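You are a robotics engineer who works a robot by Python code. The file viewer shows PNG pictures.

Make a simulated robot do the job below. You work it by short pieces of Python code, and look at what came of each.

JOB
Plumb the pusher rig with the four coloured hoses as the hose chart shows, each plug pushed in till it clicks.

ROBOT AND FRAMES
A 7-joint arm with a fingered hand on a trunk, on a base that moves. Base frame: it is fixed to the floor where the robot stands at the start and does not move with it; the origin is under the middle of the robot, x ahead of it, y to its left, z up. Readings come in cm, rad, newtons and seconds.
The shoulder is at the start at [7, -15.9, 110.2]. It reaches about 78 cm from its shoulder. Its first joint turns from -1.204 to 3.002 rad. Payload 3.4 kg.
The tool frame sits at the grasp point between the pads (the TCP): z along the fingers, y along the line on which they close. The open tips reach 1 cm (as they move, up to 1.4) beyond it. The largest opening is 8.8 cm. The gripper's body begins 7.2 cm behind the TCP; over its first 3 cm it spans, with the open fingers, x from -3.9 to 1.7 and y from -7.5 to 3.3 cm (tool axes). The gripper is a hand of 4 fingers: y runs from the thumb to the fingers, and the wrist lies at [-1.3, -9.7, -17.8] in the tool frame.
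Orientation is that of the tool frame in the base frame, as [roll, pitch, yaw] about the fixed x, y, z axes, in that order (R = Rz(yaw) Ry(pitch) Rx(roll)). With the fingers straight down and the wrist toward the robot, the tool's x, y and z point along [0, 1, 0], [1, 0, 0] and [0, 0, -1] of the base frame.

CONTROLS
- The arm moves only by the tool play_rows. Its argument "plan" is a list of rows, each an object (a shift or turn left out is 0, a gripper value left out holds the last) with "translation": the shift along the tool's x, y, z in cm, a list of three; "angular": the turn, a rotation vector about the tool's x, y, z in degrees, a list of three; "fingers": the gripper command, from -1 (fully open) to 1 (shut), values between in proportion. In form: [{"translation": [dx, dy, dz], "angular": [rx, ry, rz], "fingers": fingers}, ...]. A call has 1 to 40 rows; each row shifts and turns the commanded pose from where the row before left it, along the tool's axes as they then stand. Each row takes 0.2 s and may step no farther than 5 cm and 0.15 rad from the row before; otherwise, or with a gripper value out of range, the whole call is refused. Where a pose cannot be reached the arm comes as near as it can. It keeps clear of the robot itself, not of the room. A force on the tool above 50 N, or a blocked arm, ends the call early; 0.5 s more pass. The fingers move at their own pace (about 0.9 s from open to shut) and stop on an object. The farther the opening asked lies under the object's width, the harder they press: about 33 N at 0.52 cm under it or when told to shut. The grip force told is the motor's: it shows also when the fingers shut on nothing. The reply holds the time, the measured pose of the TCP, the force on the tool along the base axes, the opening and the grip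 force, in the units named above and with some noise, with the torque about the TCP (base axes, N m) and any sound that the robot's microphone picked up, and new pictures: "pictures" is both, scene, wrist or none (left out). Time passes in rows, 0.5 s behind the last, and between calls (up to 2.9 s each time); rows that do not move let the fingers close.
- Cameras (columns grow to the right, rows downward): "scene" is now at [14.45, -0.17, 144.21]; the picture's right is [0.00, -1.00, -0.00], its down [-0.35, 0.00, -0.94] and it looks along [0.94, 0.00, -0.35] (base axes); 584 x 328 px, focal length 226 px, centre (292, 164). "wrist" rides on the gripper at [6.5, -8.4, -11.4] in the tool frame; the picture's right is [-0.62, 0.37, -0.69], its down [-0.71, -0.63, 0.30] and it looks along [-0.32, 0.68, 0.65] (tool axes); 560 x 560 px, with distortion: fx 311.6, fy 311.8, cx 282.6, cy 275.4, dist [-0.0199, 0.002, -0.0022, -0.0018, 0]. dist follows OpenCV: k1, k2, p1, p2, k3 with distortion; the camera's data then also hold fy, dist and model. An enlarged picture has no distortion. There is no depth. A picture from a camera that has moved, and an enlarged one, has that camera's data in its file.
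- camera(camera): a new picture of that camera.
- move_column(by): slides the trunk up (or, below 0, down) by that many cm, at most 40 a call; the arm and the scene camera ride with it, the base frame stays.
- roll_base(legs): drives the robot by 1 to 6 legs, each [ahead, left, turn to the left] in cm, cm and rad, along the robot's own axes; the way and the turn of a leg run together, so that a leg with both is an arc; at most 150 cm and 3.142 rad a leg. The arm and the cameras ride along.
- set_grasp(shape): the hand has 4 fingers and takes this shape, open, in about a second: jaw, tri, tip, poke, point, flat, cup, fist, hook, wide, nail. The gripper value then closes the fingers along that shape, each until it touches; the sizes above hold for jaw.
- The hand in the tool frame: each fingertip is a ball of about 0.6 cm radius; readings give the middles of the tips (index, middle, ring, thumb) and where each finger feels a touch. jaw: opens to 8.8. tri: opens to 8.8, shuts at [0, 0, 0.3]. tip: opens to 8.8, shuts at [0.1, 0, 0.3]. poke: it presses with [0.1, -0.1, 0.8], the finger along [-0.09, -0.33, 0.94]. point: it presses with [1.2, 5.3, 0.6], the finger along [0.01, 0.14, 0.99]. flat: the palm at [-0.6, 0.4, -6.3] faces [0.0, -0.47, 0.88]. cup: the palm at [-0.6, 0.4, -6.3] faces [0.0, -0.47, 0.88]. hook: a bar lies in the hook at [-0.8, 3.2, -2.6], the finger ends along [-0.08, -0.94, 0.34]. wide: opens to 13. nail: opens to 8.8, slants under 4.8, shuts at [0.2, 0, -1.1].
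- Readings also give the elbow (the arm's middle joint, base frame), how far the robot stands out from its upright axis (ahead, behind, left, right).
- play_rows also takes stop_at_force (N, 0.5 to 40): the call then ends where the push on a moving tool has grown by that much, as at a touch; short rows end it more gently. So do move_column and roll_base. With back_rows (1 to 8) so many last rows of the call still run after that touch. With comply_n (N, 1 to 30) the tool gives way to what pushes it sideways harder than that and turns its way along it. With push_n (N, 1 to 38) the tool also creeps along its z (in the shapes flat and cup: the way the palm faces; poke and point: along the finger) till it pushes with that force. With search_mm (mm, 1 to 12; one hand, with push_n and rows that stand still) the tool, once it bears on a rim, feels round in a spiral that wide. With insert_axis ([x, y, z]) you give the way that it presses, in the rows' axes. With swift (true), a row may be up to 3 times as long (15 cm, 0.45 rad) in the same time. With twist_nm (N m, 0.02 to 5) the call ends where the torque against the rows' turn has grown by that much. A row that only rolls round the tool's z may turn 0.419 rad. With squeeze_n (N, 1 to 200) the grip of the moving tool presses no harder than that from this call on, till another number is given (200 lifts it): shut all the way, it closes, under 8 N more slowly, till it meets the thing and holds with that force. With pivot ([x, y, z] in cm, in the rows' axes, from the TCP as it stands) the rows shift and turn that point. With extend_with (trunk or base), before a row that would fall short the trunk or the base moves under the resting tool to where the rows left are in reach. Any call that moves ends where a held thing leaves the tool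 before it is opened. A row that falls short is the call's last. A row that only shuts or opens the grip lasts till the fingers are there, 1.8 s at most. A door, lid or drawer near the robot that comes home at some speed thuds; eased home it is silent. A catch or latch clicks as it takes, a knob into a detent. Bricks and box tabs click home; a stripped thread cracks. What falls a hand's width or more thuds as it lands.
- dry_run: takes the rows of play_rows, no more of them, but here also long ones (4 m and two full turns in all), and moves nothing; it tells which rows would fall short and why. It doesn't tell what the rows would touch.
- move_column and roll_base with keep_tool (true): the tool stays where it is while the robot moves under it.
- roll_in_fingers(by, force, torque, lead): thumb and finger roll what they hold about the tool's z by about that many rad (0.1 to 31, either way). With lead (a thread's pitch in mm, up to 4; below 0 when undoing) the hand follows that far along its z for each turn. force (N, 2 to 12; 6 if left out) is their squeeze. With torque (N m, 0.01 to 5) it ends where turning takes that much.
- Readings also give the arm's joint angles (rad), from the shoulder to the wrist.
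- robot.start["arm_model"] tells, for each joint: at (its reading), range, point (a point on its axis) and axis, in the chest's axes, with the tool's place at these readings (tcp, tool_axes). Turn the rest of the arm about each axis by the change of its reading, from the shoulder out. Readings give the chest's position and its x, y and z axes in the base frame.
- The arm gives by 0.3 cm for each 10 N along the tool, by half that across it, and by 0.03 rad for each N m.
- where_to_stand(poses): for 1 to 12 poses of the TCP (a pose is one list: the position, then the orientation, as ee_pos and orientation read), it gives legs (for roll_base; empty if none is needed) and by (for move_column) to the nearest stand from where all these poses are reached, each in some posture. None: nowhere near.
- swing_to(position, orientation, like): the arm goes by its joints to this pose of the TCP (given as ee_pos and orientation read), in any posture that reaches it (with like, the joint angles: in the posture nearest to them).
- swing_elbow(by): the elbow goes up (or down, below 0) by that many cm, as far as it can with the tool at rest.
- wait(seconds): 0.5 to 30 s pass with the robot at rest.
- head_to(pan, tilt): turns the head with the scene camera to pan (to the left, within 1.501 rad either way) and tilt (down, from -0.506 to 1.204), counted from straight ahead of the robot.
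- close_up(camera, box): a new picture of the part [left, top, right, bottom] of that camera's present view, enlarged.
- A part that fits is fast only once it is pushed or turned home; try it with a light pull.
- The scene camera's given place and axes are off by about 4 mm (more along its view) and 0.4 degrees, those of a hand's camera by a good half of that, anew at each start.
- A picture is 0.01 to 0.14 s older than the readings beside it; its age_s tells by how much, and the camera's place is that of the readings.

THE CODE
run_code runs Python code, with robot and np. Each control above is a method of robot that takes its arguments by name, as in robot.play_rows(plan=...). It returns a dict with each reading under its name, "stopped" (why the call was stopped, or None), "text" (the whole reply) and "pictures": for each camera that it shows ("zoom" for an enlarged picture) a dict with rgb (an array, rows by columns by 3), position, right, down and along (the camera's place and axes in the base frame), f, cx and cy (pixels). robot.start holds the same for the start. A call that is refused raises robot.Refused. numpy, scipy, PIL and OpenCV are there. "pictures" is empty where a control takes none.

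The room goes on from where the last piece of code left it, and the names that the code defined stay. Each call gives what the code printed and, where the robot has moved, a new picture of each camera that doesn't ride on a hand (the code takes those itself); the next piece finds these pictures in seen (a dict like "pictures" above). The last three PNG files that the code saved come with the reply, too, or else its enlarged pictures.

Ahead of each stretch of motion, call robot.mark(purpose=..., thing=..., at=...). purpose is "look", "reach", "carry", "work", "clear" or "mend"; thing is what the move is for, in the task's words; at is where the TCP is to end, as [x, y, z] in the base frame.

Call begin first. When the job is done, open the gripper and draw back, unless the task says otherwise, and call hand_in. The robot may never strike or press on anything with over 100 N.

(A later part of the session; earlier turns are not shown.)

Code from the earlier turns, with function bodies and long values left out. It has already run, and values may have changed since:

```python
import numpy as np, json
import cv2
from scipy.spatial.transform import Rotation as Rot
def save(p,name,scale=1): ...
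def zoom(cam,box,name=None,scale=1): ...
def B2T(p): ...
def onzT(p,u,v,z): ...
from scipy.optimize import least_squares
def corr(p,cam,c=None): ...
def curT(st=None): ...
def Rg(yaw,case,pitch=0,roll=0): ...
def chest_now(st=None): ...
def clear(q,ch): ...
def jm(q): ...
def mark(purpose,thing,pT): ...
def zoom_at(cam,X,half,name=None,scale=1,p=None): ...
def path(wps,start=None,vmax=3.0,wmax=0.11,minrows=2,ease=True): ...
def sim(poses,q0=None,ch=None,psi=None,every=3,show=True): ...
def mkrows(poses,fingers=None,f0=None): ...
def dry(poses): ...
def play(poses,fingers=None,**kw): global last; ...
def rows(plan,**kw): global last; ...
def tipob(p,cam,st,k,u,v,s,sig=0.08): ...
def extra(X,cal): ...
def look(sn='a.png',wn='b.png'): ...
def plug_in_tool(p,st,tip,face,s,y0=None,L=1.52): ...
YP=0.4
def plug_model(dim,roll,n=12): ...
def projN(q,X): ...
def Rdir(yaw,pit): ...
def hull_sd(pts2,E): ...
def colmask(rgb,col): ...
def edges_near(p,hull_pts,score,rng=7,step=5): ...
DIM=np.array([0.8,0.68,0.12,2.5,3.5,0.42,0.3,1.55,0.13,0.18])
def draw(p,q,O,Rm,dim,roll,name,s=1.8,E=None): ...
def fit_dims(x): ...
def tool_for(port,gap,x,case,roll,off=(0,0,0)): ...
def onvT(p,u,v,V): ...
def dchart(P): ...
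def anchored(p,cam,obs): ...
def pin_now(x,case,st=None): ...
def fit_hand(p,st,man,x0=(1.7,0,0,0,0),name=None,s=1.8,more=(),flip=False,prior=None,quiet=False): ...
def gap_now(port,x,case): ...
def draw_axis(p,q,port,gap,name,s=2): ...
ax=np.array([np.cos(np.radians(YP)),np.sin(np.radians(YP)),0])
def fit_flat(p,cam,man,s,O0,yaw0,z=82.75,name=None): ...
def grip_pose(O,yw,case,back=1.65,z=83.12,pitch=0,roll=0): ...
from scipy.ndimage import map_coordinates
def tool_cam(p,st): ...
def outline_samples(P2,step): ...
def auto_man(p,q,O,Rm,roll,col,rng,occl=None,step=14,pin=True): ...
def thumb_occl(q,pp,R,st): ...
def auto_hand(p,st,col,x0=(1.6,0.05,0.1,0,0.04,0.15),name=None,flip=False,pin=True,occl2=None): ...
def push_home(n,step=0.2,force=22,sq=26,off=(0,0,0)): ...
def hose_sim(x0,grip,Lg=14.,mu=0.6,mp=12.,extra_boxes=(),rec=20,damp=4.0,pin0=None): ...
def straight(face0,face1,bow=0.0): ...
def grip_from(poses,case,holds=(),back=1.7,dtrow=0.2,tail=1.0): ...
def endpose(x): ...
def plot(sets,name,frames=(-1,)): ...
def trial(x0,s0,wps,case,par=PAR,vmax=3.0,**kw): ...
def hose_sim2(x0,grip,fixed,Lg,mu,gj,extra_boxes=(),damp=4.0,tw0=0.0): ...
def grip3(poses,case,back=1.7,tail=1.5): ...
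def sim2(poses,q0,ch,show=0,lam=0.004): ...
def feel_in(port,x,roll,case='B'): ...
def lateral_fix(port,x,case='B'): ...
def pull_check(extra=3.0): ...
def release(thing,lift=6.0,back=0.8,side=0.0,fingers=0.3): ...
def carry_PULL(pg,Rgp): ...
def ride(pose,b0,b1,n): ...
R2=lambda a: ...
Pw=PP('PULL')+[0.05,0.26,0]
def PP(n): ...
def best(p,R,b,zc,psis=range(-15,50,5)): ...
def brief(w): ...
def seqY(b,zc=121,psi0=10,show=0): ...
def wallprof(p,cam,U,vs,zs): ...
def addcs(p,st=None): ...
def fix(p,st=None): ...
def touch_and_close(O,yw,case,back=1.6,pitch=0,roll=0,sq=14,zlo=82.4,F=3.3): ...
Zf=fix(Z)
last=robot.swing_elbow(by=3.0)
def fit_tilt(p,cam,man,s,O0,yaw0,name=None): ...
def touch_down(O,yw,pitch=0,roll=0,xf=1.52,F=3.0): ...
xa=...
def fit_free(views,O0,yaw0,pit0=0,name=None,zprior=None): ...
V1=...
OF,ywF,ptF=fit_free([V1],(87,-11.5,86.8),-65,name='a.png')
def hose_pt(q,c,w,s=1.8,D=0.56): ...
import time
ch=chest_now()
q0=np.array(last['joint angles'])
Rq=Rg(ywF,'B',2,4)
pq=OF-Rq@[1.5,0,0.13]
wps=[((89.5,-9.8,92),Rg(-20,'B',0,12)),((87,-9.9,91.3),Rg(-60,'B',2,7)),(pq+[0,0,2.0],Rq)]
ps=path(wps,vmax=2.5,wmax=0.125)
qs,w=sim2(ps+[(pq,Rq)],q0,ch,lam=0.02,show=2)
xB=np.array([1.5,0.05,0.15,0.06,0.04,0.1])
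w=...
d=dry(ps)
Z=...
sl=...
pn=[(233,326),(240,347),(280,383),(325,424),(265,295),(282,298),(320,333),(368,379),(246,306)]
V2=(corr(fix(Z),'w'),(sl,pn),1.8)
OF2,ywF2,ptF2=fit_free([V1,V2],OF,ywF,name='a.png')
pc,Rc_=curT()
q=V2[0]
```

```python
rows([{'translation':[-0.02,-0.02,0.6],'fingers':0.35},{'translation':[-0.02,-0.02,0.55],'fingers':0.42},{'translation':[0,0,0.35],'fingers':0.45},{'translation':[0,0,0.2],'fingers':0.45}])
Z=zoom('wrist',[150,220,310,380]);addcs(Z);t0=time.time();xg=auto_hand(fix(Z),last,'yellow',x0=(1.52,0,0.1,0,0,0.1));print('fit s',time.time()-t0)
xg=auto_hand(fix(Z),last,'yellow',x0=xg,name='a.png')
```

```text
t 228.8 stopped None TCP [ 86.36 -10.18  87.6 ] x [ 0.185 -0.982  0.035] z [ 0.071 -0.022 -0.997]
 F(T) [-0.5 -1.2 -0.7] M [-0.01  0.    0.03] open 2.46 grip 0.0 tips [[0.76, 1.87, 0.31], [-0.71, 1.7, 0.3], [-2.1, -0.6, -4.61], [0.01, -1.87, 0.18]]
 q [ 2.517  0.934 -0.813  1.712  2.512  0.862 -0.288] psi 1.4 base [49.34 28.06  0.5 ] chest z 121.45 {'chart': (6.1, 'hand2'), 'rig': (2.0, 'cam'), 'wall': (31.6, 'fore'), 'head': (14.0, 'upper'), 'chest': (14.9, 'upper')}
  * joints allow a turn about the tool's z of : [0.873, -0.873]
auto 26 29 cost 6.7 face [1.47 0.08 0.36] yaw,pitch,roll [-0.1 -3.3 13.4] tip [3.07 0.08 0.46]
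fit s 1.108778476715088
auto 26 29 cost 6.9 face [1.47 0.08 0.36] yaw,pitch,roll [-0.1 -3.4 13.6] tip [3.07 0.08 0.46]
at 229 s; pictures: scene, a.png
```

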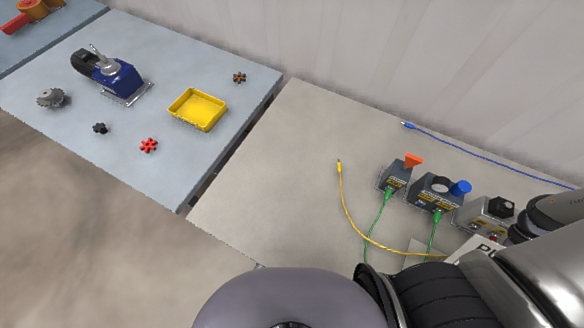

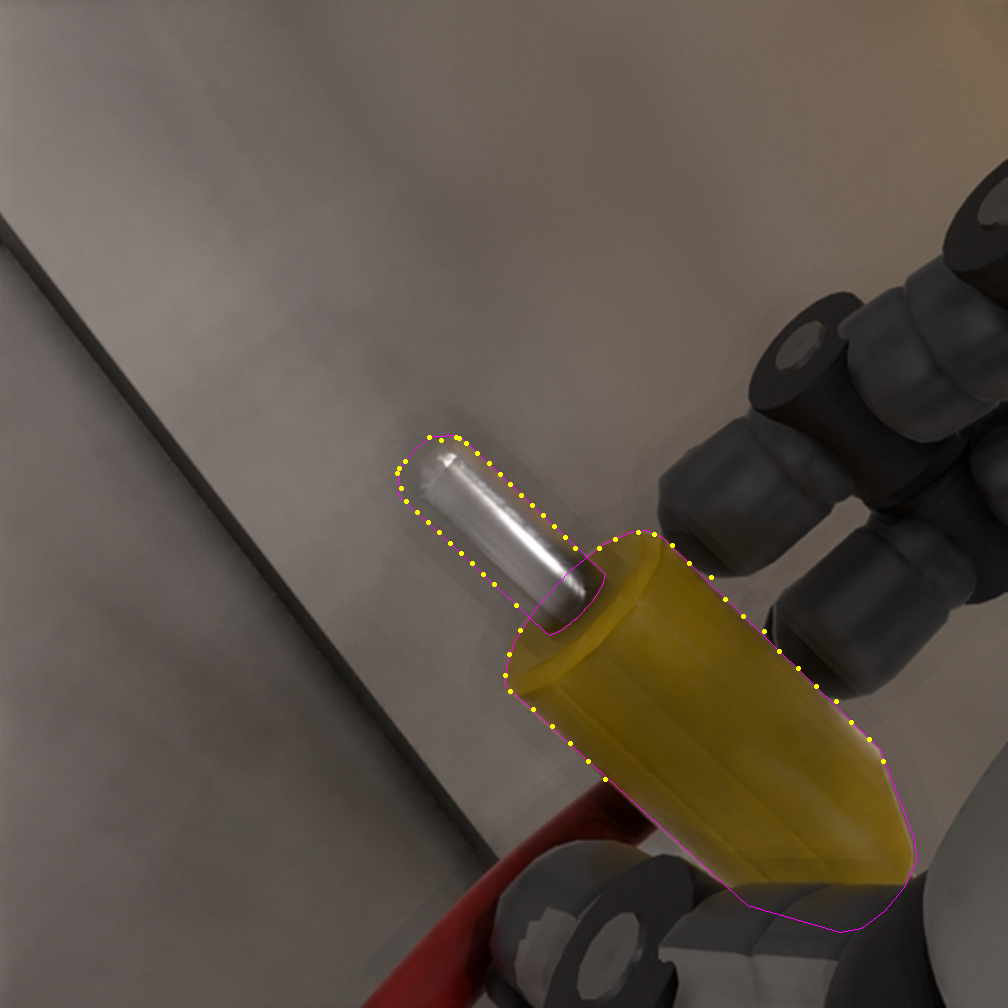

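```python
def find_boss(p,port,sig=0.16):
    q=corr(p,'w');g=cv2.GaussianBlur(p['rgb'].astype(np.float32).mean(-1),(0,0),1.0);gx=cv2.Sobel(g,cv2.CV_32F,1,0)/8;gy=cv2.Sobel(g,cv2.CV_32F,0,1)/8
    P0=PP(port);Rp=Rdir(np.radians(YP),0);t=np.linspace(0,1,14)[:,None]
    E=[np.array([0.22,-0.8,1.2])+t*[0,1.6,0],np.array([0.28,0.9,1.2])+t*[0.4,0,0],np.array([0.28,-0.9,1.2])+t*[0.4,0,0]]
    uv=[projN(q,P0+e@Rp.T) for e in E];J=np.column_stack([projN(q,(P0+[0.22,0,1.2]+d)[None])[0]-projN(q,(P0+[0.22,0,1.2])[None])[0] for d in np.eye(3)[:2]])
    ds=np.arange(-0.45,0.451,0.01)
    def score(k,axis):
        d=uv[k][-1]-uv[k][0];n=np.array([-d[1],d[0]])/np.linalg.norm(d);P_=uv[k][None]+ds[:,None,None]*J[:,axis]-0.5
        v=map_coordinates(gx,[P_[...,1],P_[...,0]],order=1)*n[0]+map_coordinates(gy,[P_[...,1],P_[...,0]],order=1)*n[1];return np.abs(v.mean(1))
    pr=np.exp(-0.5*(ds/sig)**2);su=np.sqrt(score(0,0))*pr;sv=(np.sqrt(score(1,1))+np.sqrt(score(2,1)))*pr
    du,dv=ds[su.argmax()],ds[sv.argmax()];return P0+[du,dv,0]
def quick_hand(p,st,col,x0):
    pp,R=curT(st);q=corr(p,'w');oc=thumb_occl(q,pp,R,st);x=np.array(x0,float)
    for rng,usepin,ros in ((40,False,(0.13,)),(20,False,(0.13,)),(9,True,(0.05,0.3)),(6,True,None)):
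        Es,Ep=auto_man(p,q,pp+R@x[:3],R@Rdir(x[3],x[4]),x[5],col,rng,oc,pin=usepin)
        def f(x):
            r=[];Rm=Rdir(x[3],x[4])
            for M,E in zip(plug_model(DIM,x[5]),(Es,Ep)):
                if len(E): r+=list(hull_sd(projN(q,pp+(x[:3]+M@Rm.T)@R.T),E)/1.2)
            d=Rm[:,0];c=x[:3]-d*x[0]/d[0]
            return np.array(r+[c[1]/0.1,(c[2]-0.17)/0.12,(x[3]-0.03)/np.radians(5),x[4]/np.radians(6)])
        b=min((least_squares(f,np.r_[x[:5],ro],loss='cauchy' if rng<15 else 'soft_l1',xtol=1e-4,ftol=1e-4) for ro in (ros or (x[5],))),key=lambda s:s.cost);x=b.x
    return x,len(Es),len(Ep),b.cost
def showfit(p,x,name,port=None,st=None):
    pp,R=curT(st);q=corr(p,'w');draw(p,q,pp+R@x[:3],R@Rdir(x[3],x[4]),DIM,x[5],name,1.8,None if port is None else projN(q,port+np.array([[0.22,0.9,1.2],[0.22,-0.9,1.2],[0.7,0.9,1.2],[0.7,-0.9,1.2]])))
    d=Rdir(x[3],x[4])[:,0];print('in hand',x[:3].round(2),'yaw,pitch,roll',np.degrees(x[3:6]).round(1),'tip',(x[:3]+1.6*d).round(2))
t0=time.time();r=quick_hand(fix(Z),last,'yellow',(1.52,0,0.1,0,0,0.1));print(r,time.time()-t0)
rows([{'translation':[0,0,0.15],'fingers':0.56},{'fingers':1.0},{'fingers':1.0}],squeeze_n=15)
Z=zoom('wrist',[150,220,310,380]);addcs(Z);r=quick_hand(fix(Z),last,'yellow',(1.52,0,0.1,0,0,0.1));xg=r[0];print(r[1:]);showfit(fix(Z),xg,'a.png')
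```

```text
(array([ 1.46864359e+00,  8.82465571e-02,  3.71099343e-01,  1.00450838e-03,
       -6.24841050e-02,  2.37726729e-01]), 25, 29, np.float64(6.964273690166476)) 0.4814486503601074
t 230.0 stopped None TCP [ 86.34 -10.08  87.5 ] x [ 0.185 -0.982  0.035] z [ 0.071 -0.022 -0.997]
 F(T) [0.3 0.5 0.3] M [ 0.01 -0.04  0.  ] open 1.05 grip 15.2 tips [[0.82, 1.11, 0.38], [-0.71, 1.03, 0.3], [-2.05, -0.62, -4.68], [0.02, -1.43, 0.29]]
 q [ 2.513  0.937 -0.81   1.71   2.51   0.859 -0.286] psi 1.4 base [49.34 28.06  0.5 ] chest z 121.45 {'chart': (6.2, 'hand2'), 'rig': (1.9, 'cam'), 'wall': (31.6, 'fore'), 'head': (14.0, 'upper'), 'chest': (14.9, 'upper')}
  * mean force : [0.15, -0.06, 0.2]
  * touch : [[0.74, 0.69, 0.35], [-0.68, 0.57, 0.36], None, [-0.03, -0.85, 0.32]]
  * joints allow a turn about the tool's z of : [0.873, -0.873]
(26, 30, np.float64(4.931140752446215))
in hand [ 1.5  -0.11  0.46] yaw,pitch,roll [  0.   -3.8 -15.4] tip [ 3.09 -0.1   0.56]
at 230 s; pictures: scene, a.png
```

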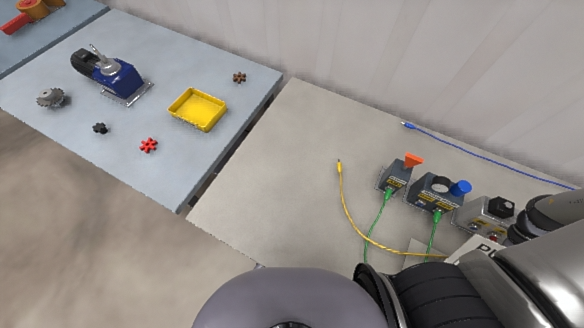

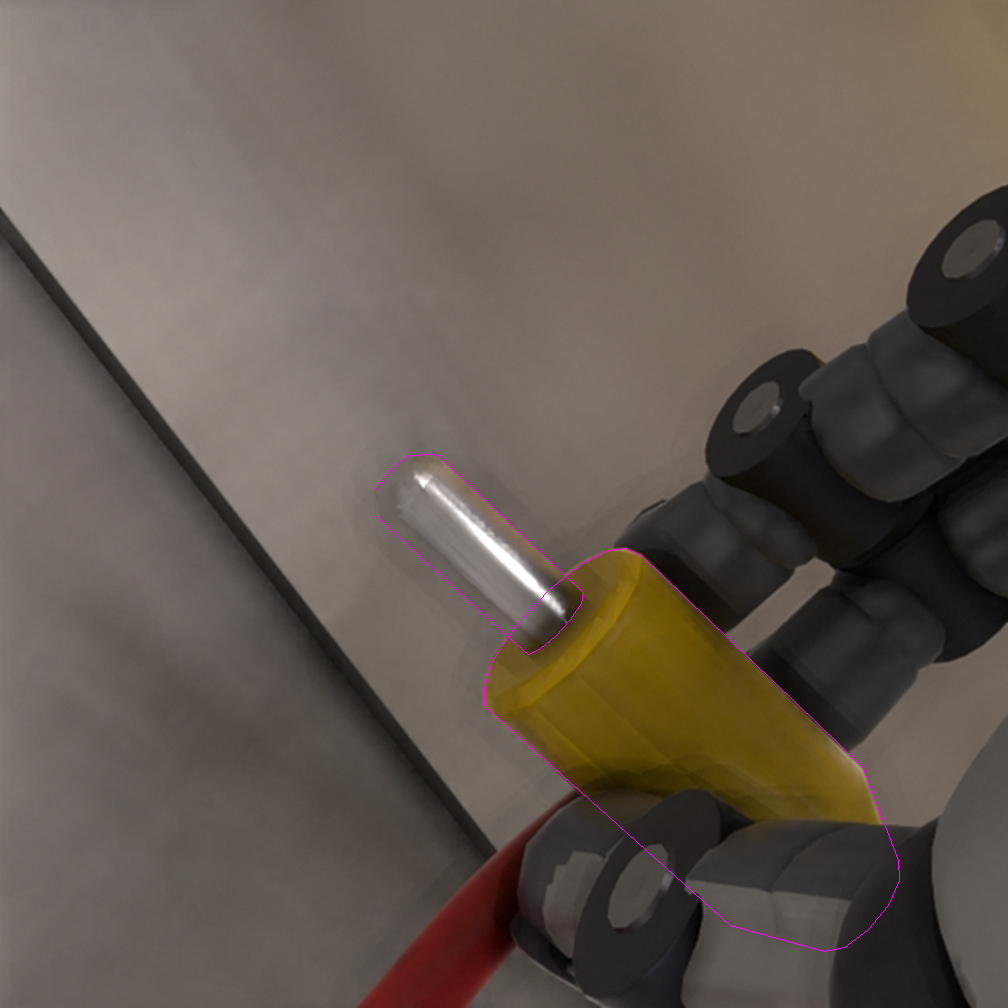

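```python
def quick_hand(p,st,col,x0):
    pp,R=curT(st);q=corr(p,'w');oc=thumb_occl(q,pp,R,st);x=np.array(x0,float);ft=np.array(st['fingertips']);ym=((ft[0,1]+ft[1,1])/2+ft[3,1])/2-0.02;yt=np.arctan2(ft[0,1]-ft[1,1],ft[0,0]-ft[1,0])
    for rng,usepin,ros in ((40,False,(0.13,)),(20,False,(0.13,)),(9,True,(0.05,0.3)),(6,True,None)):
        Es,Ep=auto_man(p,q,pp+R@x[:3],R@Rdir(x[3],x[4]),x[5],col,rng,oc,pin=usepin)
        def f(x):
            r=[];Rm=Rdir(x[3],x[4])
            for M,E in zip(plug_model(DIM,x[5]),(Es,Ep)):
                if len(E): r+=list(hull_sd(projN(q,pp+(x[:3]+M@Rm.T)@R.T),E)/1.2)
            d=Rm[:,0];c=x[:3]-d*x[0]/d[0]
            return np.array(r+[(c[1]-ym)/0.04,(c[2]-0.2)/0.12,(x[3]-yt)/np.radians(3.5),x[4]/np.radians(7)])
        b=min((least_squares(f,np.r_[x[:5],ro],loss='soft_l1',xtol=1e-4,ftol=1e-4) for ro in (ros or (x[5],))),key=lambda s:s.cost);x=b.x
    return x,len(Es),len(Ep),b.cost
def aim_and_feel(port,col,x0,roll,sq=None):
    global Z,Zf,stZ,xa,Pw
    Z=zoom('wrist',[150,220,310,380]);addcs(Z);Zf=fix(Z);stZ=last
    xa,ns,npn,cost=quick_hand(Zf,last,col,x0)
    e=0.5*(B2T(Z['position'])-B2T(Zf['position']));Pw=find_boss(Zf,PP(port)-e)
    sane=ns>=16 and npn>=12 and cost<18 and abs(np.degrees(xa[3]))<12 and -7<np.degrees(xa[4])<11 and 1.25<xa[0]<1.95
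    print('fit',ns,npn,round(cost,1),'port-PP',(Pw-PP(port)).round(2),'e',e.round(2),'sane',sane)
    if not sane: return None
    ps=path([tool_for(Pw,2.05,xa,'B',roll)],vmax=0.6,wmax=0.05,ease=False)+[tool_for(Pw,g,xa,'B',roll) for g in np.arange(1.8,0.25,-0.25)]
    play(ps,stop_at_force=5,**({} if sq is None else {'squeeze_n':sq}));return gap_now(Pw,xa,'B')
r=quick_hand(fix(Z),last,'yellow',xg);print(r);xg=r[0]
p0,R0=curT();roll=12;xB=np.array([xg[0],-0.1,0.27,0.05,0.0,0.1])
w3=[(p0+[0.6,-1.5,2.5],Rg(-75,'B',2,5)),((89,-19.5,90.2),Rg(-55,'B',-1,7)),((90.1,-18.5,89),Rg(-22,'B',-2,roll-2)),tool_for('B',2.4,xB,'B',roll,(0,0,0.1))]
ps3=path(w3,vmax=2.0,wmax=0.095);qs3,w=sim2(ps3,np.array(last['joint angles']),chest_now(),lam=0.02);print(len(ps3),brief(w),'min q6',min(q[5] for q in qs3).round(2));d=dry(ps3)
if 'every row' in d['text'] and w['chart'][0]>1.7 and w['rig'][0]>1.5:
    mark('carry','yellow hose, first plug',tool_for('B',0,xB,'B',roll)[0])
    play(ps3,squeeze_n=25)
    if last['stopped'] is None and 'touch' in last:
        mark('work','yellow hose plug into valve B',tool_for('B',0,xB,'B',roll)[0])
        g=aim_and_feel('B','yellow',xB,roll);print('gap',g)
        Z2=zoom('wrist',[150,220,310,380]);ZS=zoom_at('scene',PP('B')+[-0.5,0,0],10)
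        showfit(Zf,xa,'a.png',Pw,stZ);save(Z2,'b.png',1.8);save(ZS,'c.png',2)
```

```text
(array([ 1.51430838e+00, -1.41459824e-01,  4.03029380e-01,  1.37160186e-04,
       -6.34241718e-02,  2.54592984e-01]), 26, 30, np.float64(5.176699903607558))
18 {'chart': (2.3, 'fore', 17), 'rig': (2.5, 'cam', 17), 'head': (14.0, 'upper', 0), 'jm': (0.3, 1, 5), '-step': (-0.19, '', 17)} min q6 -0.01
dry: every row is in reach
t 234.3 stopped None TCP [ 90.51 -15.46  87.31] x [0.998 0.055 0.009] z [-0.003  0.21  -0.978]
 F(T) [0.1 0.8 0.5] M [ 0.    0.01 -0.05] open 0.69 grip 24.7 tips [[0.71, 1.02, 0.27], [-0.48, 0.98, 0.33], [-2.1, -0.46, -5.49], [-0.03, -1.16, 0.16]]
 q [ 2.328  0.794 -1.     1.827  1.888 -0.023 -0.976] psi -21.9 base [49.34 28.06  0.5 ] chest z 121.21 {'chart': (2.3, 'fore'), 'rig': (2.5, 'cam'), 'wall': (31.6, 'cam'), 'head': (14.0, 'upper'), 'chest': (14.3, 'upper')}
  * touch : [[0.74, 0.65, 0.32], [-0.37, 0.7, 0.25], None, [-0.07, -0.76, 0.16]]
  * joints allow a turn about the tool's z of : [1.745, -3.316]
fit 26 32 8.1 port-PP [0.03 0.15 0.06] e [-0.08  0.02 -0.06] sane True
t 237.7 stopped stopped in row 9: the force on the tool changed by as much as was asked; the commanded pose now lies on the row's line, as far along as the tool got TCP [ 92.   -15.28  87.19] x [ 0.999  0.02  -0.03 ] z [-0.034  0.204 -0.978]
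 F(T) [ 1.   0.6 -0.7] M [-0.04  0.02 -0.04] open 0.67 grip 25.0 tips [[0.71, 1.02, 0.27], [-0.48, 0.98, 0.33], [-2.1, -0.46, -5.49], [-0.09, -1.15, 0.19]]
 q [ 2.522  0.894 -0.965  1.758  1.897  0.244 -1.086] psi -7.1 base [49.34 28.06  0.5 ] chest z 121.21 {'chart': (4.2, 'fore'), 'rig': (2.0, 'hand4'), 'wall': (29.3, 'cam'), 'head': (14.0, 'upper'), 'chest': (14.8, 'upper')}
  * touch : [[0.74, 0.76, 0.34], [-0.49, 0.69, 0.29], None, [-0.06, -0.82, 0.2]]
  * joints allow a turn about the tool's z of : [1.92, -2.967]
  * stopped in row 9 : the force on the tool changed by as much as was asked; the commanded pose now lies on the row's line, as far along as the tool got
 face-port [-0.79 -0.08 -0.08] dir [1.    0.012 0.001] tip lateral [-0.06 -0.08]
gap 0.7945776124505812
in hand [ 1.56 -0.09  0.24] yaw,pitch,roll [ 0.1  1.9 13.1] tip [ 3.16 -0.09  0.18]
at 238 s; pictures: scene, a.png, b.png, c.png
```

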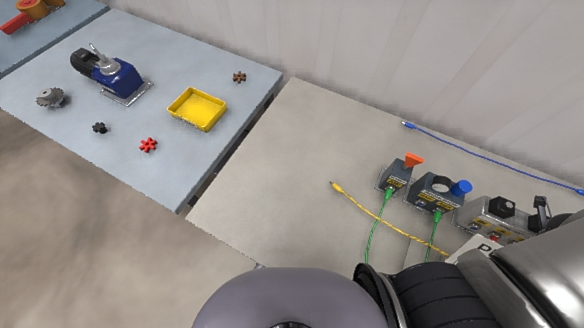

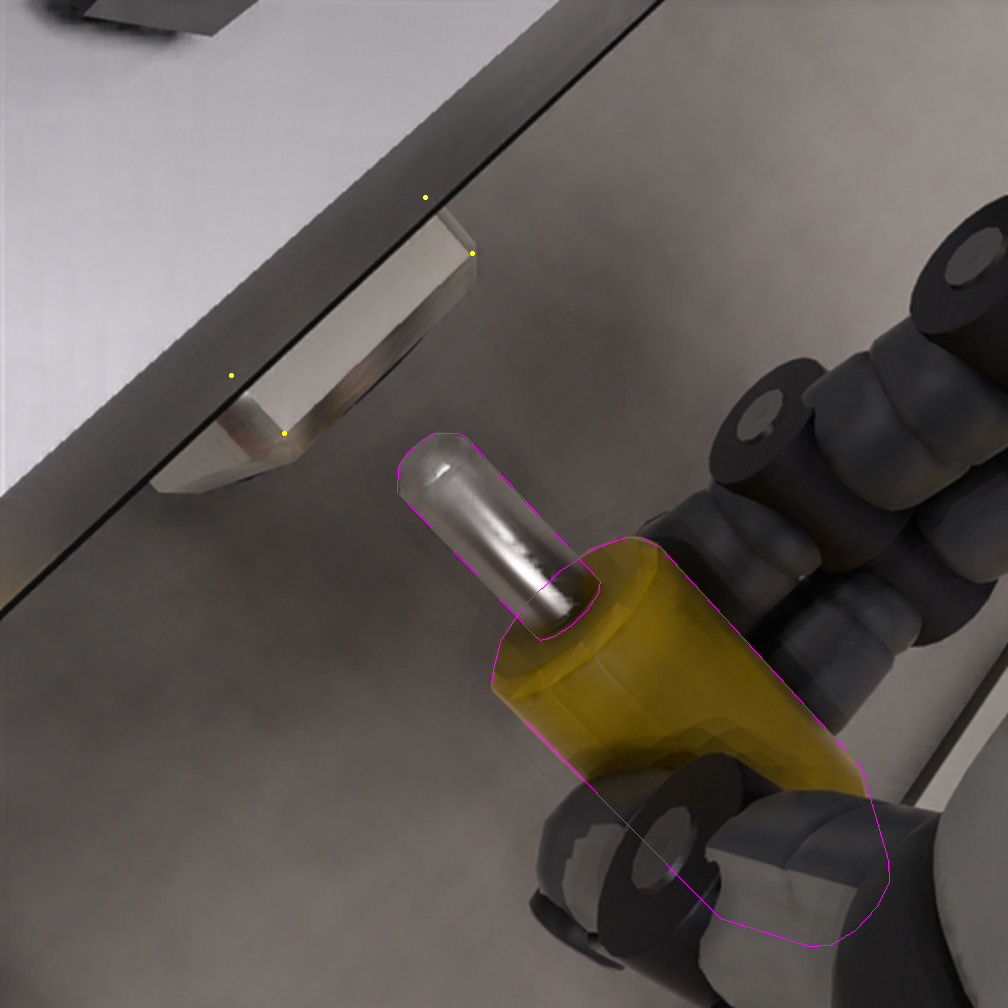

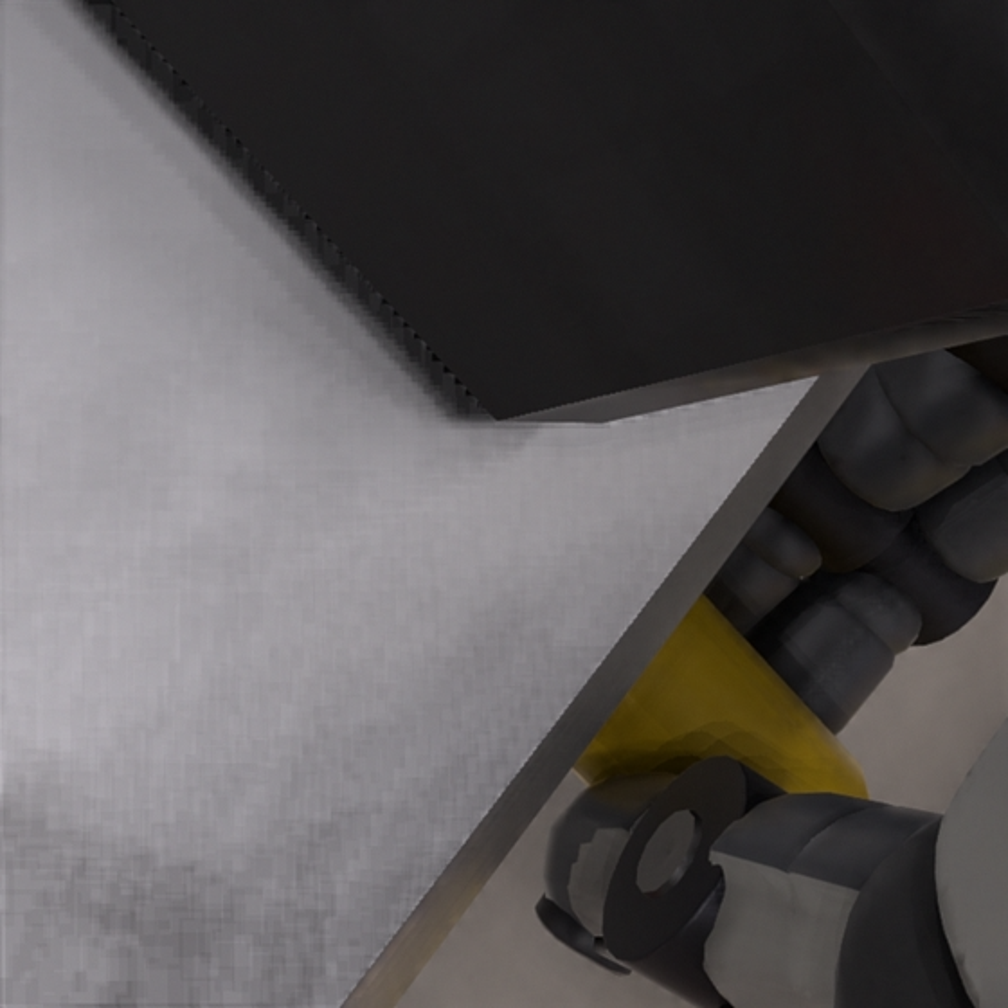

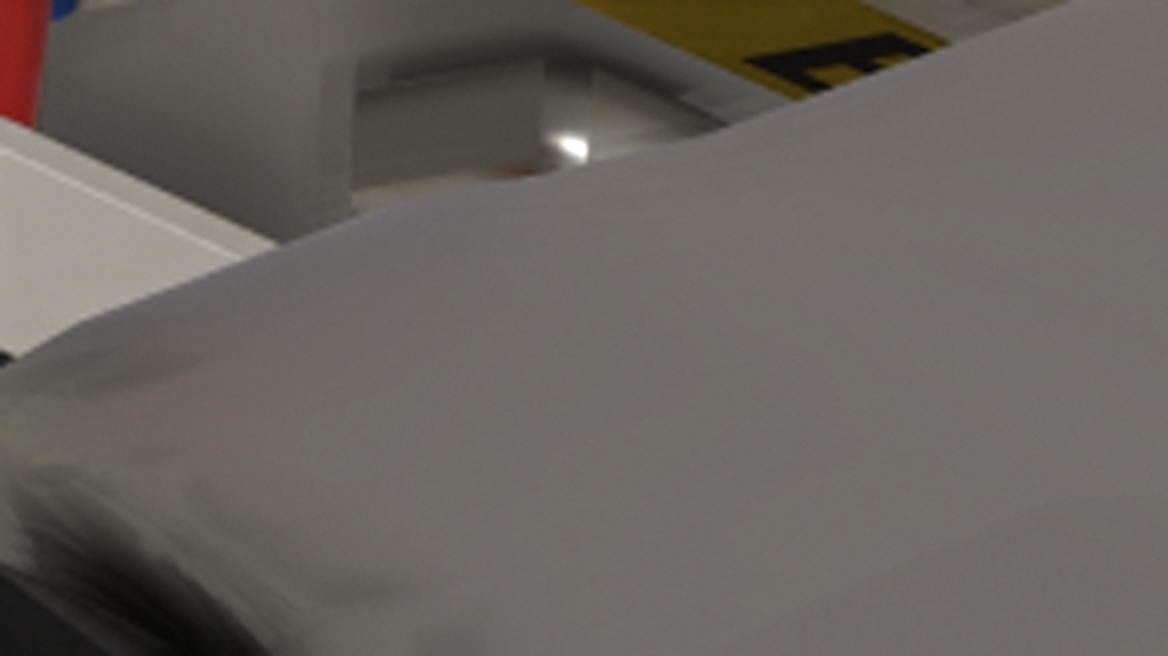

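```python
p0,_=curT();ok=push_home(11,force=24,sq=30,off=(0,0.04,0.05));print(ok,(curT()[0]-p0).round(2))
Z=zoom('wrist',[150,220,350,420],'a.png',1.8);S,W=look('b.png','c.png')
```

```text
t 240.3 stopped None TCP [ 93.08 -15.3   87.2 ] x [ 0.999  0.011 -0.045] z [-0.046  0.203 -0.978]
 F(T) [-18.   -0.1   0.1] M [-0.04  0.05 -0.06] open 0.62 grip 29.7 tips [[0.71, 1.02, 0.27], [-0.57, 1.01, 0.34], [-2.19, -0.26, -5.49], [-0.22, -1.31, 0.19]]
 q [ 2.559  0.939 -0.922  1.693  1.927  0.349 -1.15 ] psi -1.9 base [49.33 28.06  0.5 ] chest z 121.18 {'chart': (5.1, 'fore'), 'rig': (1.0, 'hand4'), 'wall': (27.9, 'cam'), 'head': (14.0, 'upper'), 'chest': (15.0, 'upper')}
  * touch : [[0.74, 0.7, 0.29], [-0.59, 0.64, 0.25], None, [-0.18, -0.8, 0.28]]
  * joints allow a turn about the tool's z of : [1.745, -2.618]
  * heard : snap
True [ 1.07 -0.02  0.01]
at 240 s; pictures: scene, a.png, b.png, c.png
```

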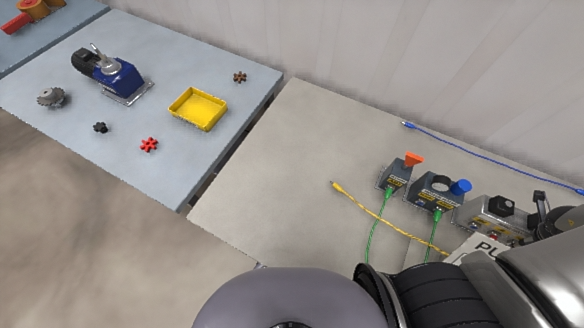

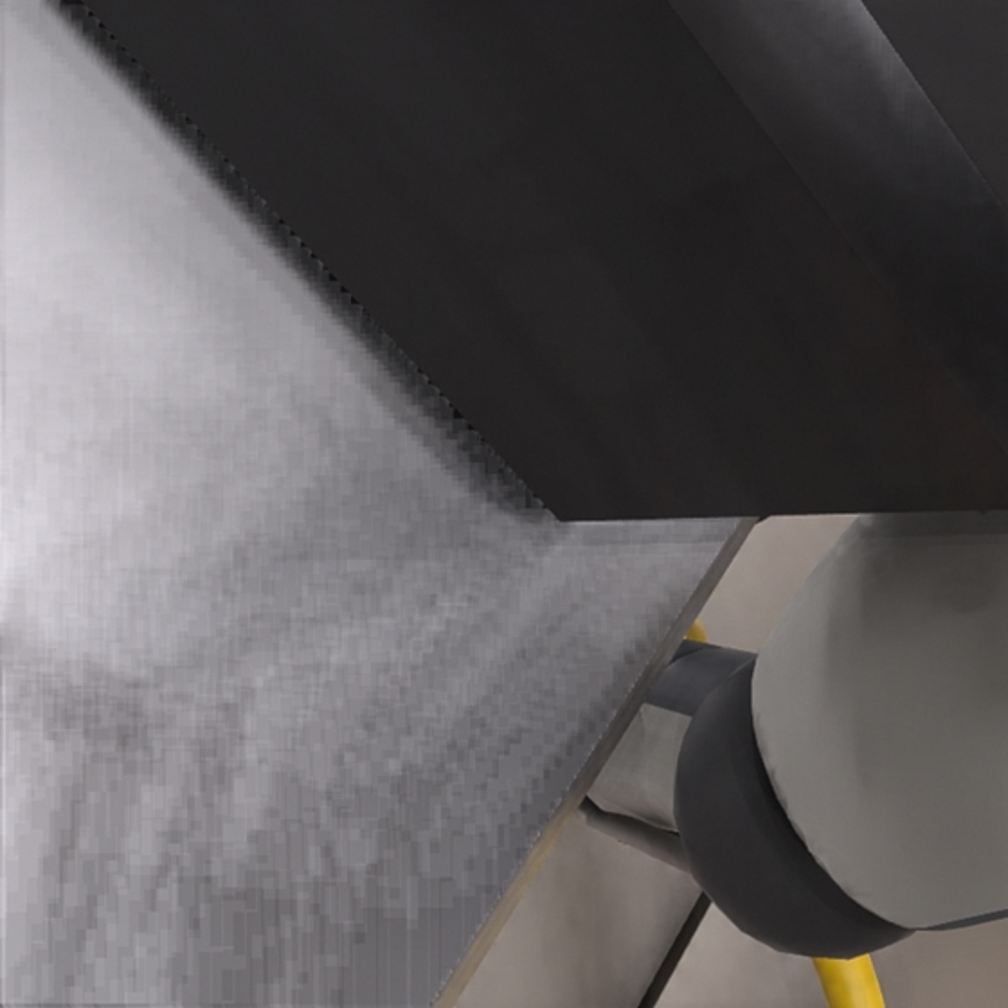

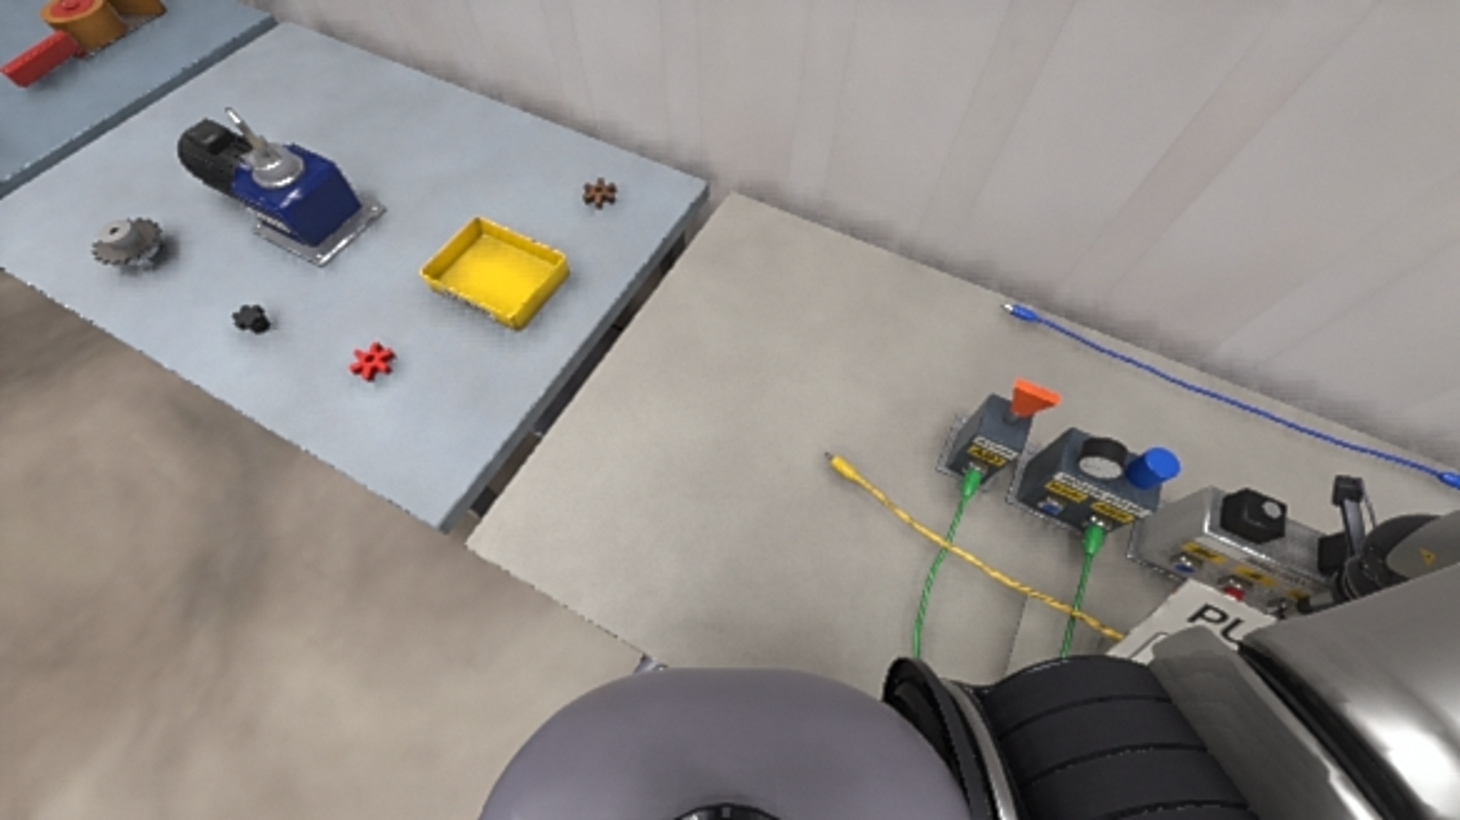

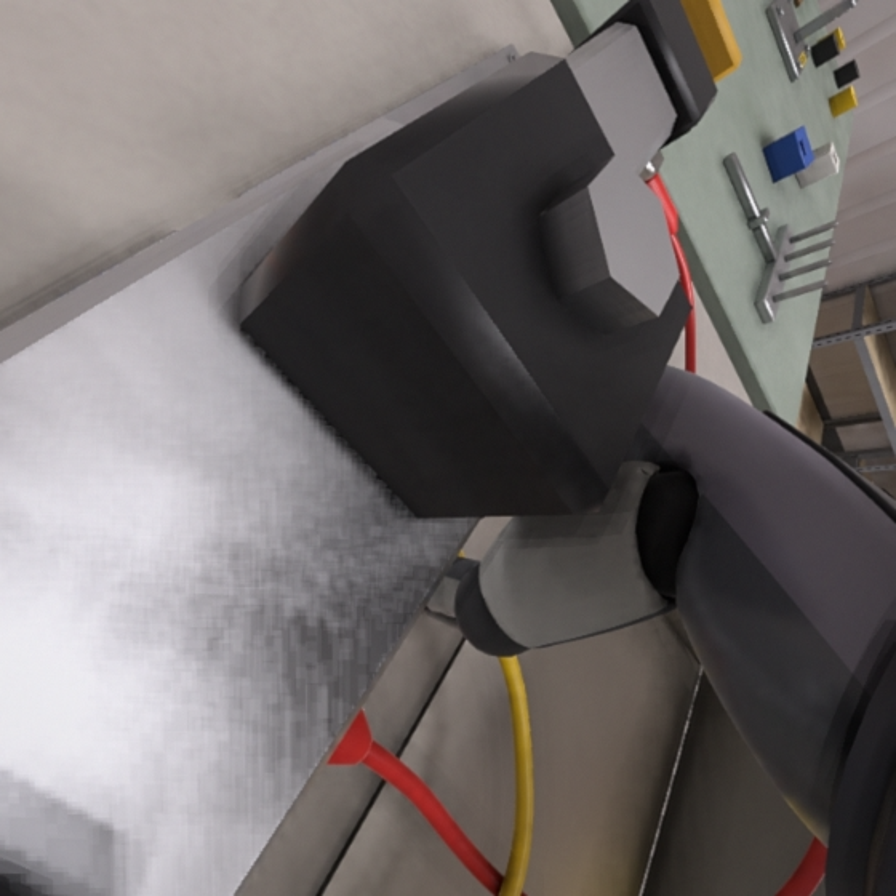

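```python
def pull2(extra=3.0,sq=14):
    p0,R0=curT();F=max(0,-B2T(last['ft_force'])[0]);D=(F+extra+2.0)/14;n=int(np.ceil(D/0.24))
    play([(p0-ax*D*(i+1)/n,R0) for i in range(n)],stop_at_force=extra,squeeze_n=sq);mv=curT()[0]-p0;print('moved',mv.round(2),'of',round(D,2));return -mv[0]<0.7
print(pull2())
S=robot.camera(camera='scene')['pictures']['scene'];Xl=onzT(corr(S,'s'),840/2.5,465/2.5,82.8);print(Xl)
ZL=zoom_at('scene',Xl,7,'a.png',2);ZA=zoom('scene',[310,150,470,270],'b.png',2)
```

```text
t 242.6 stopped stopped in row 7: the force on the tool changed by as much as was asked; the commanded pose now lies on the row's line, as far along as the tool got TCP [ 92.81 -15.    87.23] x [ 0.999  0.023 -0.03 ] z [-0.034  0.206 -0.978]
 F(T) [1.3 0.6 0.3] M [ 0.01 -0.    0.04] open 0.89 grip 14.4 tips [[0.64, 1.0, 0.28], [-0.8, 1.07, 0.29], [-2.19, -0.26, -5.49], [0.01, -1.21, 0.12]]
 q [ 2.546  0.911 -0.951  1.735  1.897  0.279 -1.105] psi -4.7 base [49.34 28.06  0.5 ] chest z 121.21 {'chart': (4.8, 'fore'), 'rig': (1.3, 'hand4'), 'wall': (28.5, 'cam'), 'head': (14.0, 'upper'), 'chest': (14.9, 'upper')}
  * touch : [[0.77, 0.76, 0.23], [-0.79, 0.53, 0.3], None, [0.0, -0.83, 0.32]]
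  * joints allow a turn about the tool's z of : [1.745, -0.175]
  * stopped in row 7 : the force on the tool changed by as much as was asked; the commanded pose now lies on the row's line, as far along as the tool got
moved [-0.26  0.3   0.03] of 1.64
True
[89.64993141 32.60373104 82.8       ]
at 243 s; pictures: scene, a.png, b.png
```

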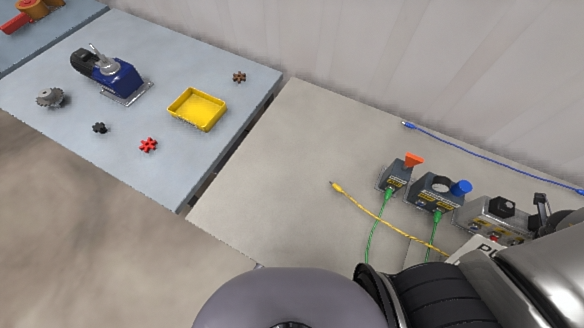

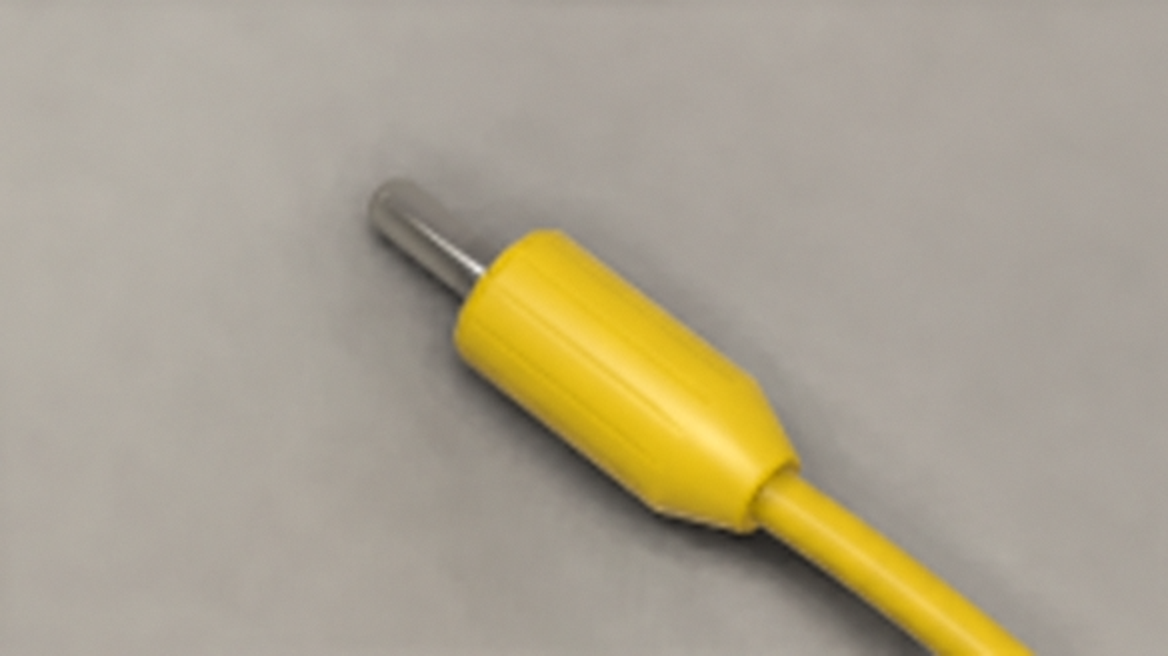

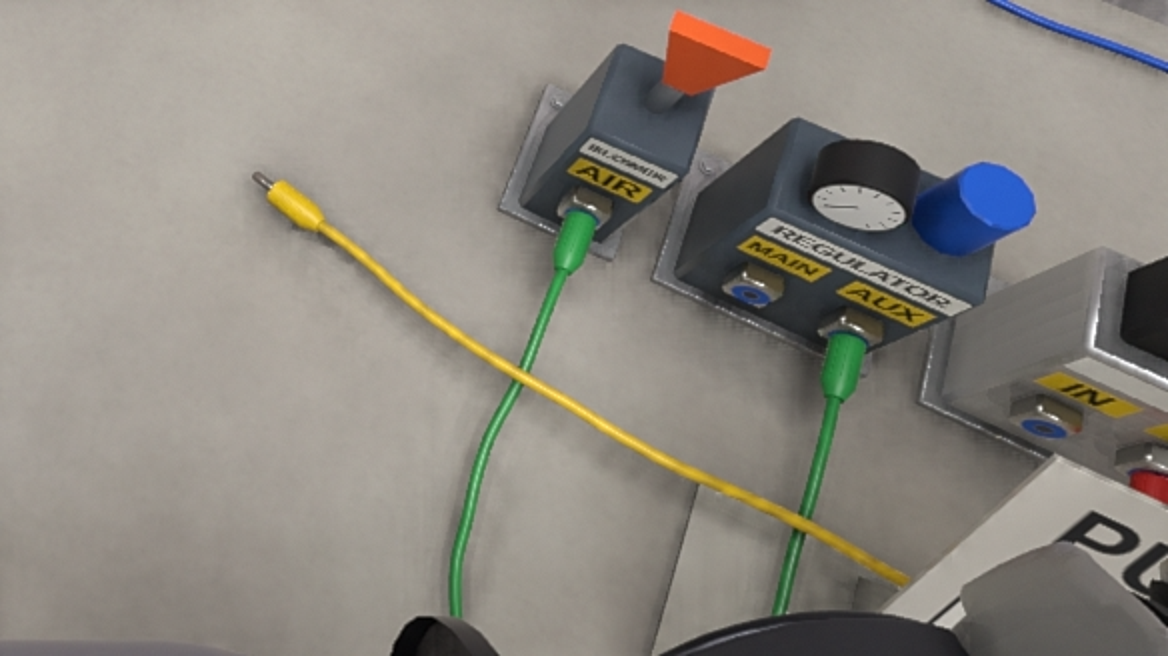

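```python
OL,ywL,tl_=fit_tilt(ZL,'s',([(454,335),(460,356),(540,422),(652,509),(700,524),(537,230),(560,233),(640,294),(755,381),(780,425),(470,295),(505,252)],[(367,210),(378,188),(400,177),(420,185),(460,218),(378,232),(430,272)]),2,(90.2,34),73)
R1=Rg(ywL,'B',-9,0);pg1=OL-R1@[1.52,0,0.2];q0=np.array(last['joint angles']);ch=chest_now();p0,R0=curT()
up=p0-R0[:,2]*3.5;up[0]=p0[0]-1.3
rng_=np.random.default_rng(0);res=[]
def mk(a): return [(up,R0),((90.8,-4,a[0]),Rg(a[1],'B',a[2],a[3])),((90.5,12,a[0]),Rg(a[4],'B',a[5],a[6])),((90,25,a[0]-2),Rg(a[7],'B',a[8],a[9])),(pg1+[0,-0.5,4.5],Rg(ywL-10,'B',-7,0)),(pg1+[0,0,1.9],R1)]
t0=time.time()
while time.time()-t0<70:
    a=[rng_.uniform(91.5,95),rng_.uniform(-25,8),rng_.uniform(-6,2),rng_.uniform(5,22),rng_.uniform(-25,15),rng_.uniform(-6,10),rng_.uniform(-5,22),rng_.uniform(5,45),rng_.uniform(-4,12),rng_.uniform(-5,15)]
    ps=path(mk(a),vmax=3.6,wmax=0.125);qs,w=sim2(ps,q0,ch,lam=0.004)
    if qs is None: continue
    res.append((round(min(q[1] for q in qs),2),w['chart'][0],min(clear(q,ch)['rig'][0] for q in qs[2:]),w['jm'][0],w['-step'][0],len(ps),round(min(q[5] for q in qs),2),np.round(a).tolist()))
print(len(res));ok=[r for r in res if r[1]>2.5 and r[2]>2 and r[4]>-0.3]
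for r in sorted(ok,key=lambda r:-r[0])[:10]: print(r)
```

```text
cost 12.3 face [89.66 33.46 82.75] yaw 86.8 nose down -22.2 dir [0.051 0.925 0.377]
241
(np.float64(-0.38), 4.7, 2.6, 0.02, -0.2, 26, np.float64(0.3), [94.0, -14.0, -1.0, 19.0, -19.0, -5.0, 7.0, 17.0, -4.0, 5.0])
(np.float64(-0.38), 4.7, 3.1, 0.02, -0.18, 25, np.float64(0.3), [95.0, -23.0, 0.0, 9.0, -12.0, -5.0, 21.0, 27.0, -3.0, 1.0])
(np.float64(-0.39), 4.4, 2.1, 0.01, -0.22, 23, np.float64(0.2), [93.0, -9.0, 1.0, 6.0, 3.0, -1.0, -0.0, 32.0, 2.0, 2.0])
(np.float64(-0.39), 4.7, 3.0, 0.01, -0.22, 26, np.float64(0.17), [95.0, -23.0, -4.0, 16.0, 7.0, 4.0, 0.0, 10.0, 4.0, 11.0])
(np.float64(-0.39), 3.9, 2.1, 0.01, -0.2, 24, np.float64(0.07), [93.0, -6.0, -2.0, 11.0, 0.0, 5.0, 10.0, 20.0, 6.0, 7.0])
(np.float64(-0.39), 3.8, 2.4, 0.01, -0.25, 25, np.float64(0.14), [94.0, -8.0, 1.0, 16.0, -15.0, 9.0, 7.0, 36.0, 4.0, -1.0])
(np.float64(-0.39), 4.7, 3.0, 0.01, -0.17, 27, np.float64(0.23), [95.0, -10.0, 2.0, 6.0, -22.0, -6.0, 13.0, 14.0, 5.0, 11.0])
(np.float64(-0.39), 4.2, 3.8, 0.01, -0.17, 25, np.float64(0.15), [95.0, -4.0, 1.0, 10.0, -8.0, 3.0, 5.0, 23.0, 6.0, -4.0])
(np.float64(-0.39), 4.7, 3.0, 0.01, -0.23, 26, np.float64(0.3), [94.0, -6.0, -5.0, 19.0, -8.0, 0.0, -1.0, 10.0, 4.0, 6.0])
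(np.float64(-0.39), 4.7, 2.4, 0.01, -0.23, 24, np.float64(0.3), [93.0, -21.0, -2.0, 11.0, -1.0, -6.0, -1.0, 27.0, 6.0, -3.0])
at 243 s; pictures: none, as the robot has not moved
```

```python
def fit_fixedtilt(p,cam,man,s,O0,yaw0,tilt):
    q=corr(p,cam)
    def f(x):
        O=np.array([x[0],x[1],82.75]);Rm=Rdir(x[2],0)@Rot.from_euler('y',np.radians(tilt)).as_matrix();r=[]
        for M,E in zip(plug_model(DIM,x[3]),man): r+=list(hull_sd(projN(q,O+M@Rm.T),np.array(E)/s))
        return np.array(r)
    b=least_squares(f,[O0[0],O0[1],np.radians(yaw0),0.1]);print(tilt,'cost',round(b.cost,1),b.x[:2].round(2),np.degrees(b.x[2]).round(1));return np.array([b.x[0],b.x[1],82.75]),np.degrees(b.x[2])
man=([(454,335),(460,356),(540,422),(652,509),(700,524),(537,230),(560,233),(640,294),(755,381),(780,425),(470,295),(505,252)],[(367,210),(378,188),(400,177),(420,185),(460,218),(378,232),(430,272)])
for t_ in (0,8): OL,ywL=fit_fixedtilt(ZL,'s',man,2,(90.2,34),73,t_)
R1=Rg(ywL,'B',-7,0);pg1=OL-R1@[1.52,0,0.2];res=[];t0=time.time()
def mk(a): return [(up,R0),((90.8,-4,a[0]),Rg(a[1],'B',a[2],a[3])),((a[10],12,a[0]+a[11]),Rg(a[4],'B',a[5],a[6])),((a[12],27,a[0]+a[13]),Rg(a[7],'B',a[8],a[9])),(pg1+[0.3,0,4.5],Rg(ywL-10,'B',-6,0)),(pg1+[0,0,1.9],R1)]
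while time.time()-t0<90:
    a=[rng_.uniform(91.5,95),rng_.uniform(-15,8),rng_.uniform(-8,2),rng_.uniform(5,22),rng_.uniform(-15,12),rng_.uniform(-10,8),rng_.uniform(-5,22),rng_.uniform(5,40),rng_.uniform(-6,10),rng_.uniform(-5,15),rng_.uniform(88,91.5),rng_.uniform(-2,2),rng_.uniform(88,93),rng_.uniform(-4,0)]
    ps=path(mk(a),vmax=3.6,wmax=0.125);qs,w=sim2(ps,q0,ch,lam=0.02)
    if qs is None: continue
    res.append((float(round(min(q[1] for q in qs),2)),w['chart'][0],min(clear(q,ch)['rig'][0] for q in qs[2:]),w['jm'][0],w['-step'][0],len(ps),float(round(min(q[5] for q in qs),2)),np.round(a,1).tolist()))
print(len(res));ok=[r for r in res if r[1]>2.5 and r[2]>2 and r[4]>-0.3]
for r in sorted(ok,key=lambda r:-r[0])[:8]: print(r)
```

```text
0 cost 49.7 [89.68 33.53] 76.5
8 cost 10.2 [89.67 33.49] 72.9
390
(-0.17, 4.6, 4.1, 0.17, -0.17, 24, 0.28, [94.0, -9.9, -3.1, 17.4, -11.7, 0.7, 14.8, 7.3, -2.7, -2.7, 89.9, -0.3, 90.3, -0.2])
(-0.19, 4.7, 2.5, 0.19, -0.18, 23, 0.28, [92.5, -1.0, -6.9, 11.6, -10.3, -0.8, 5.0, 16.2, -5.6, -0.9, 89.0, 0.0, 91.6, -0.2])
(-0.21, 4.7, 2.3, 0.17, -0.18, 24, 0.2, [94.4, 7.8, -4.1, 18.6, 7.2, -1.6, 16.5, 6.9, -4.4, -4.3, 91.0, -0.4, 91.7, -2.8])
(-0.22, 3.9, 3.9, 0.14, -0.19, 24, 0.14, [93.2, -10.9, 0.2, 9.2, 1.3, 2.3, 3.0, 9.2, -3.5, -2.1, 89.7, -0.6, 88.7, -0.4])
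(-0.23, 4.7, 2.9, 0.17, -0.17, 23, 0.28, [93.0, -14.0, -6.6, 11.9, -8.5, -6.6, 7.3, 17.5, -2.9, 0.6, 88.5, 0.4, 90.2, -1.9])
(-0.23, 2.9, 3.2, 0.03, -0.28, 24, -0.04, [92.0, -10.6, -4.8, 19.2, 9.0, 3.3, 16.1, 8.3, 3.8, 6.8, 89.0, 2.0, 88.1, -2.7])
(-0.23, 3.6, 2.9, 0.15, -0.22, 24, 0.02, [93.7, 1.7, -1.1, 5.5, 10.5, -10.0, -2.4, 12.6, 4.5, 5.0, 88.1, -0.8, 89.0, -1.2])
(-0.23, 4.1, 3.3, 0.17, -0.23, 24, 0.04, [93.0, 7.7, -4.1, 7.7, -8.1, -5.7, 10.7, 10.6, -0.3, 14.4, 88.4, 0.6, 89.1, -2.4])
at 243 s; pictures: none, as the robot has not moved
```

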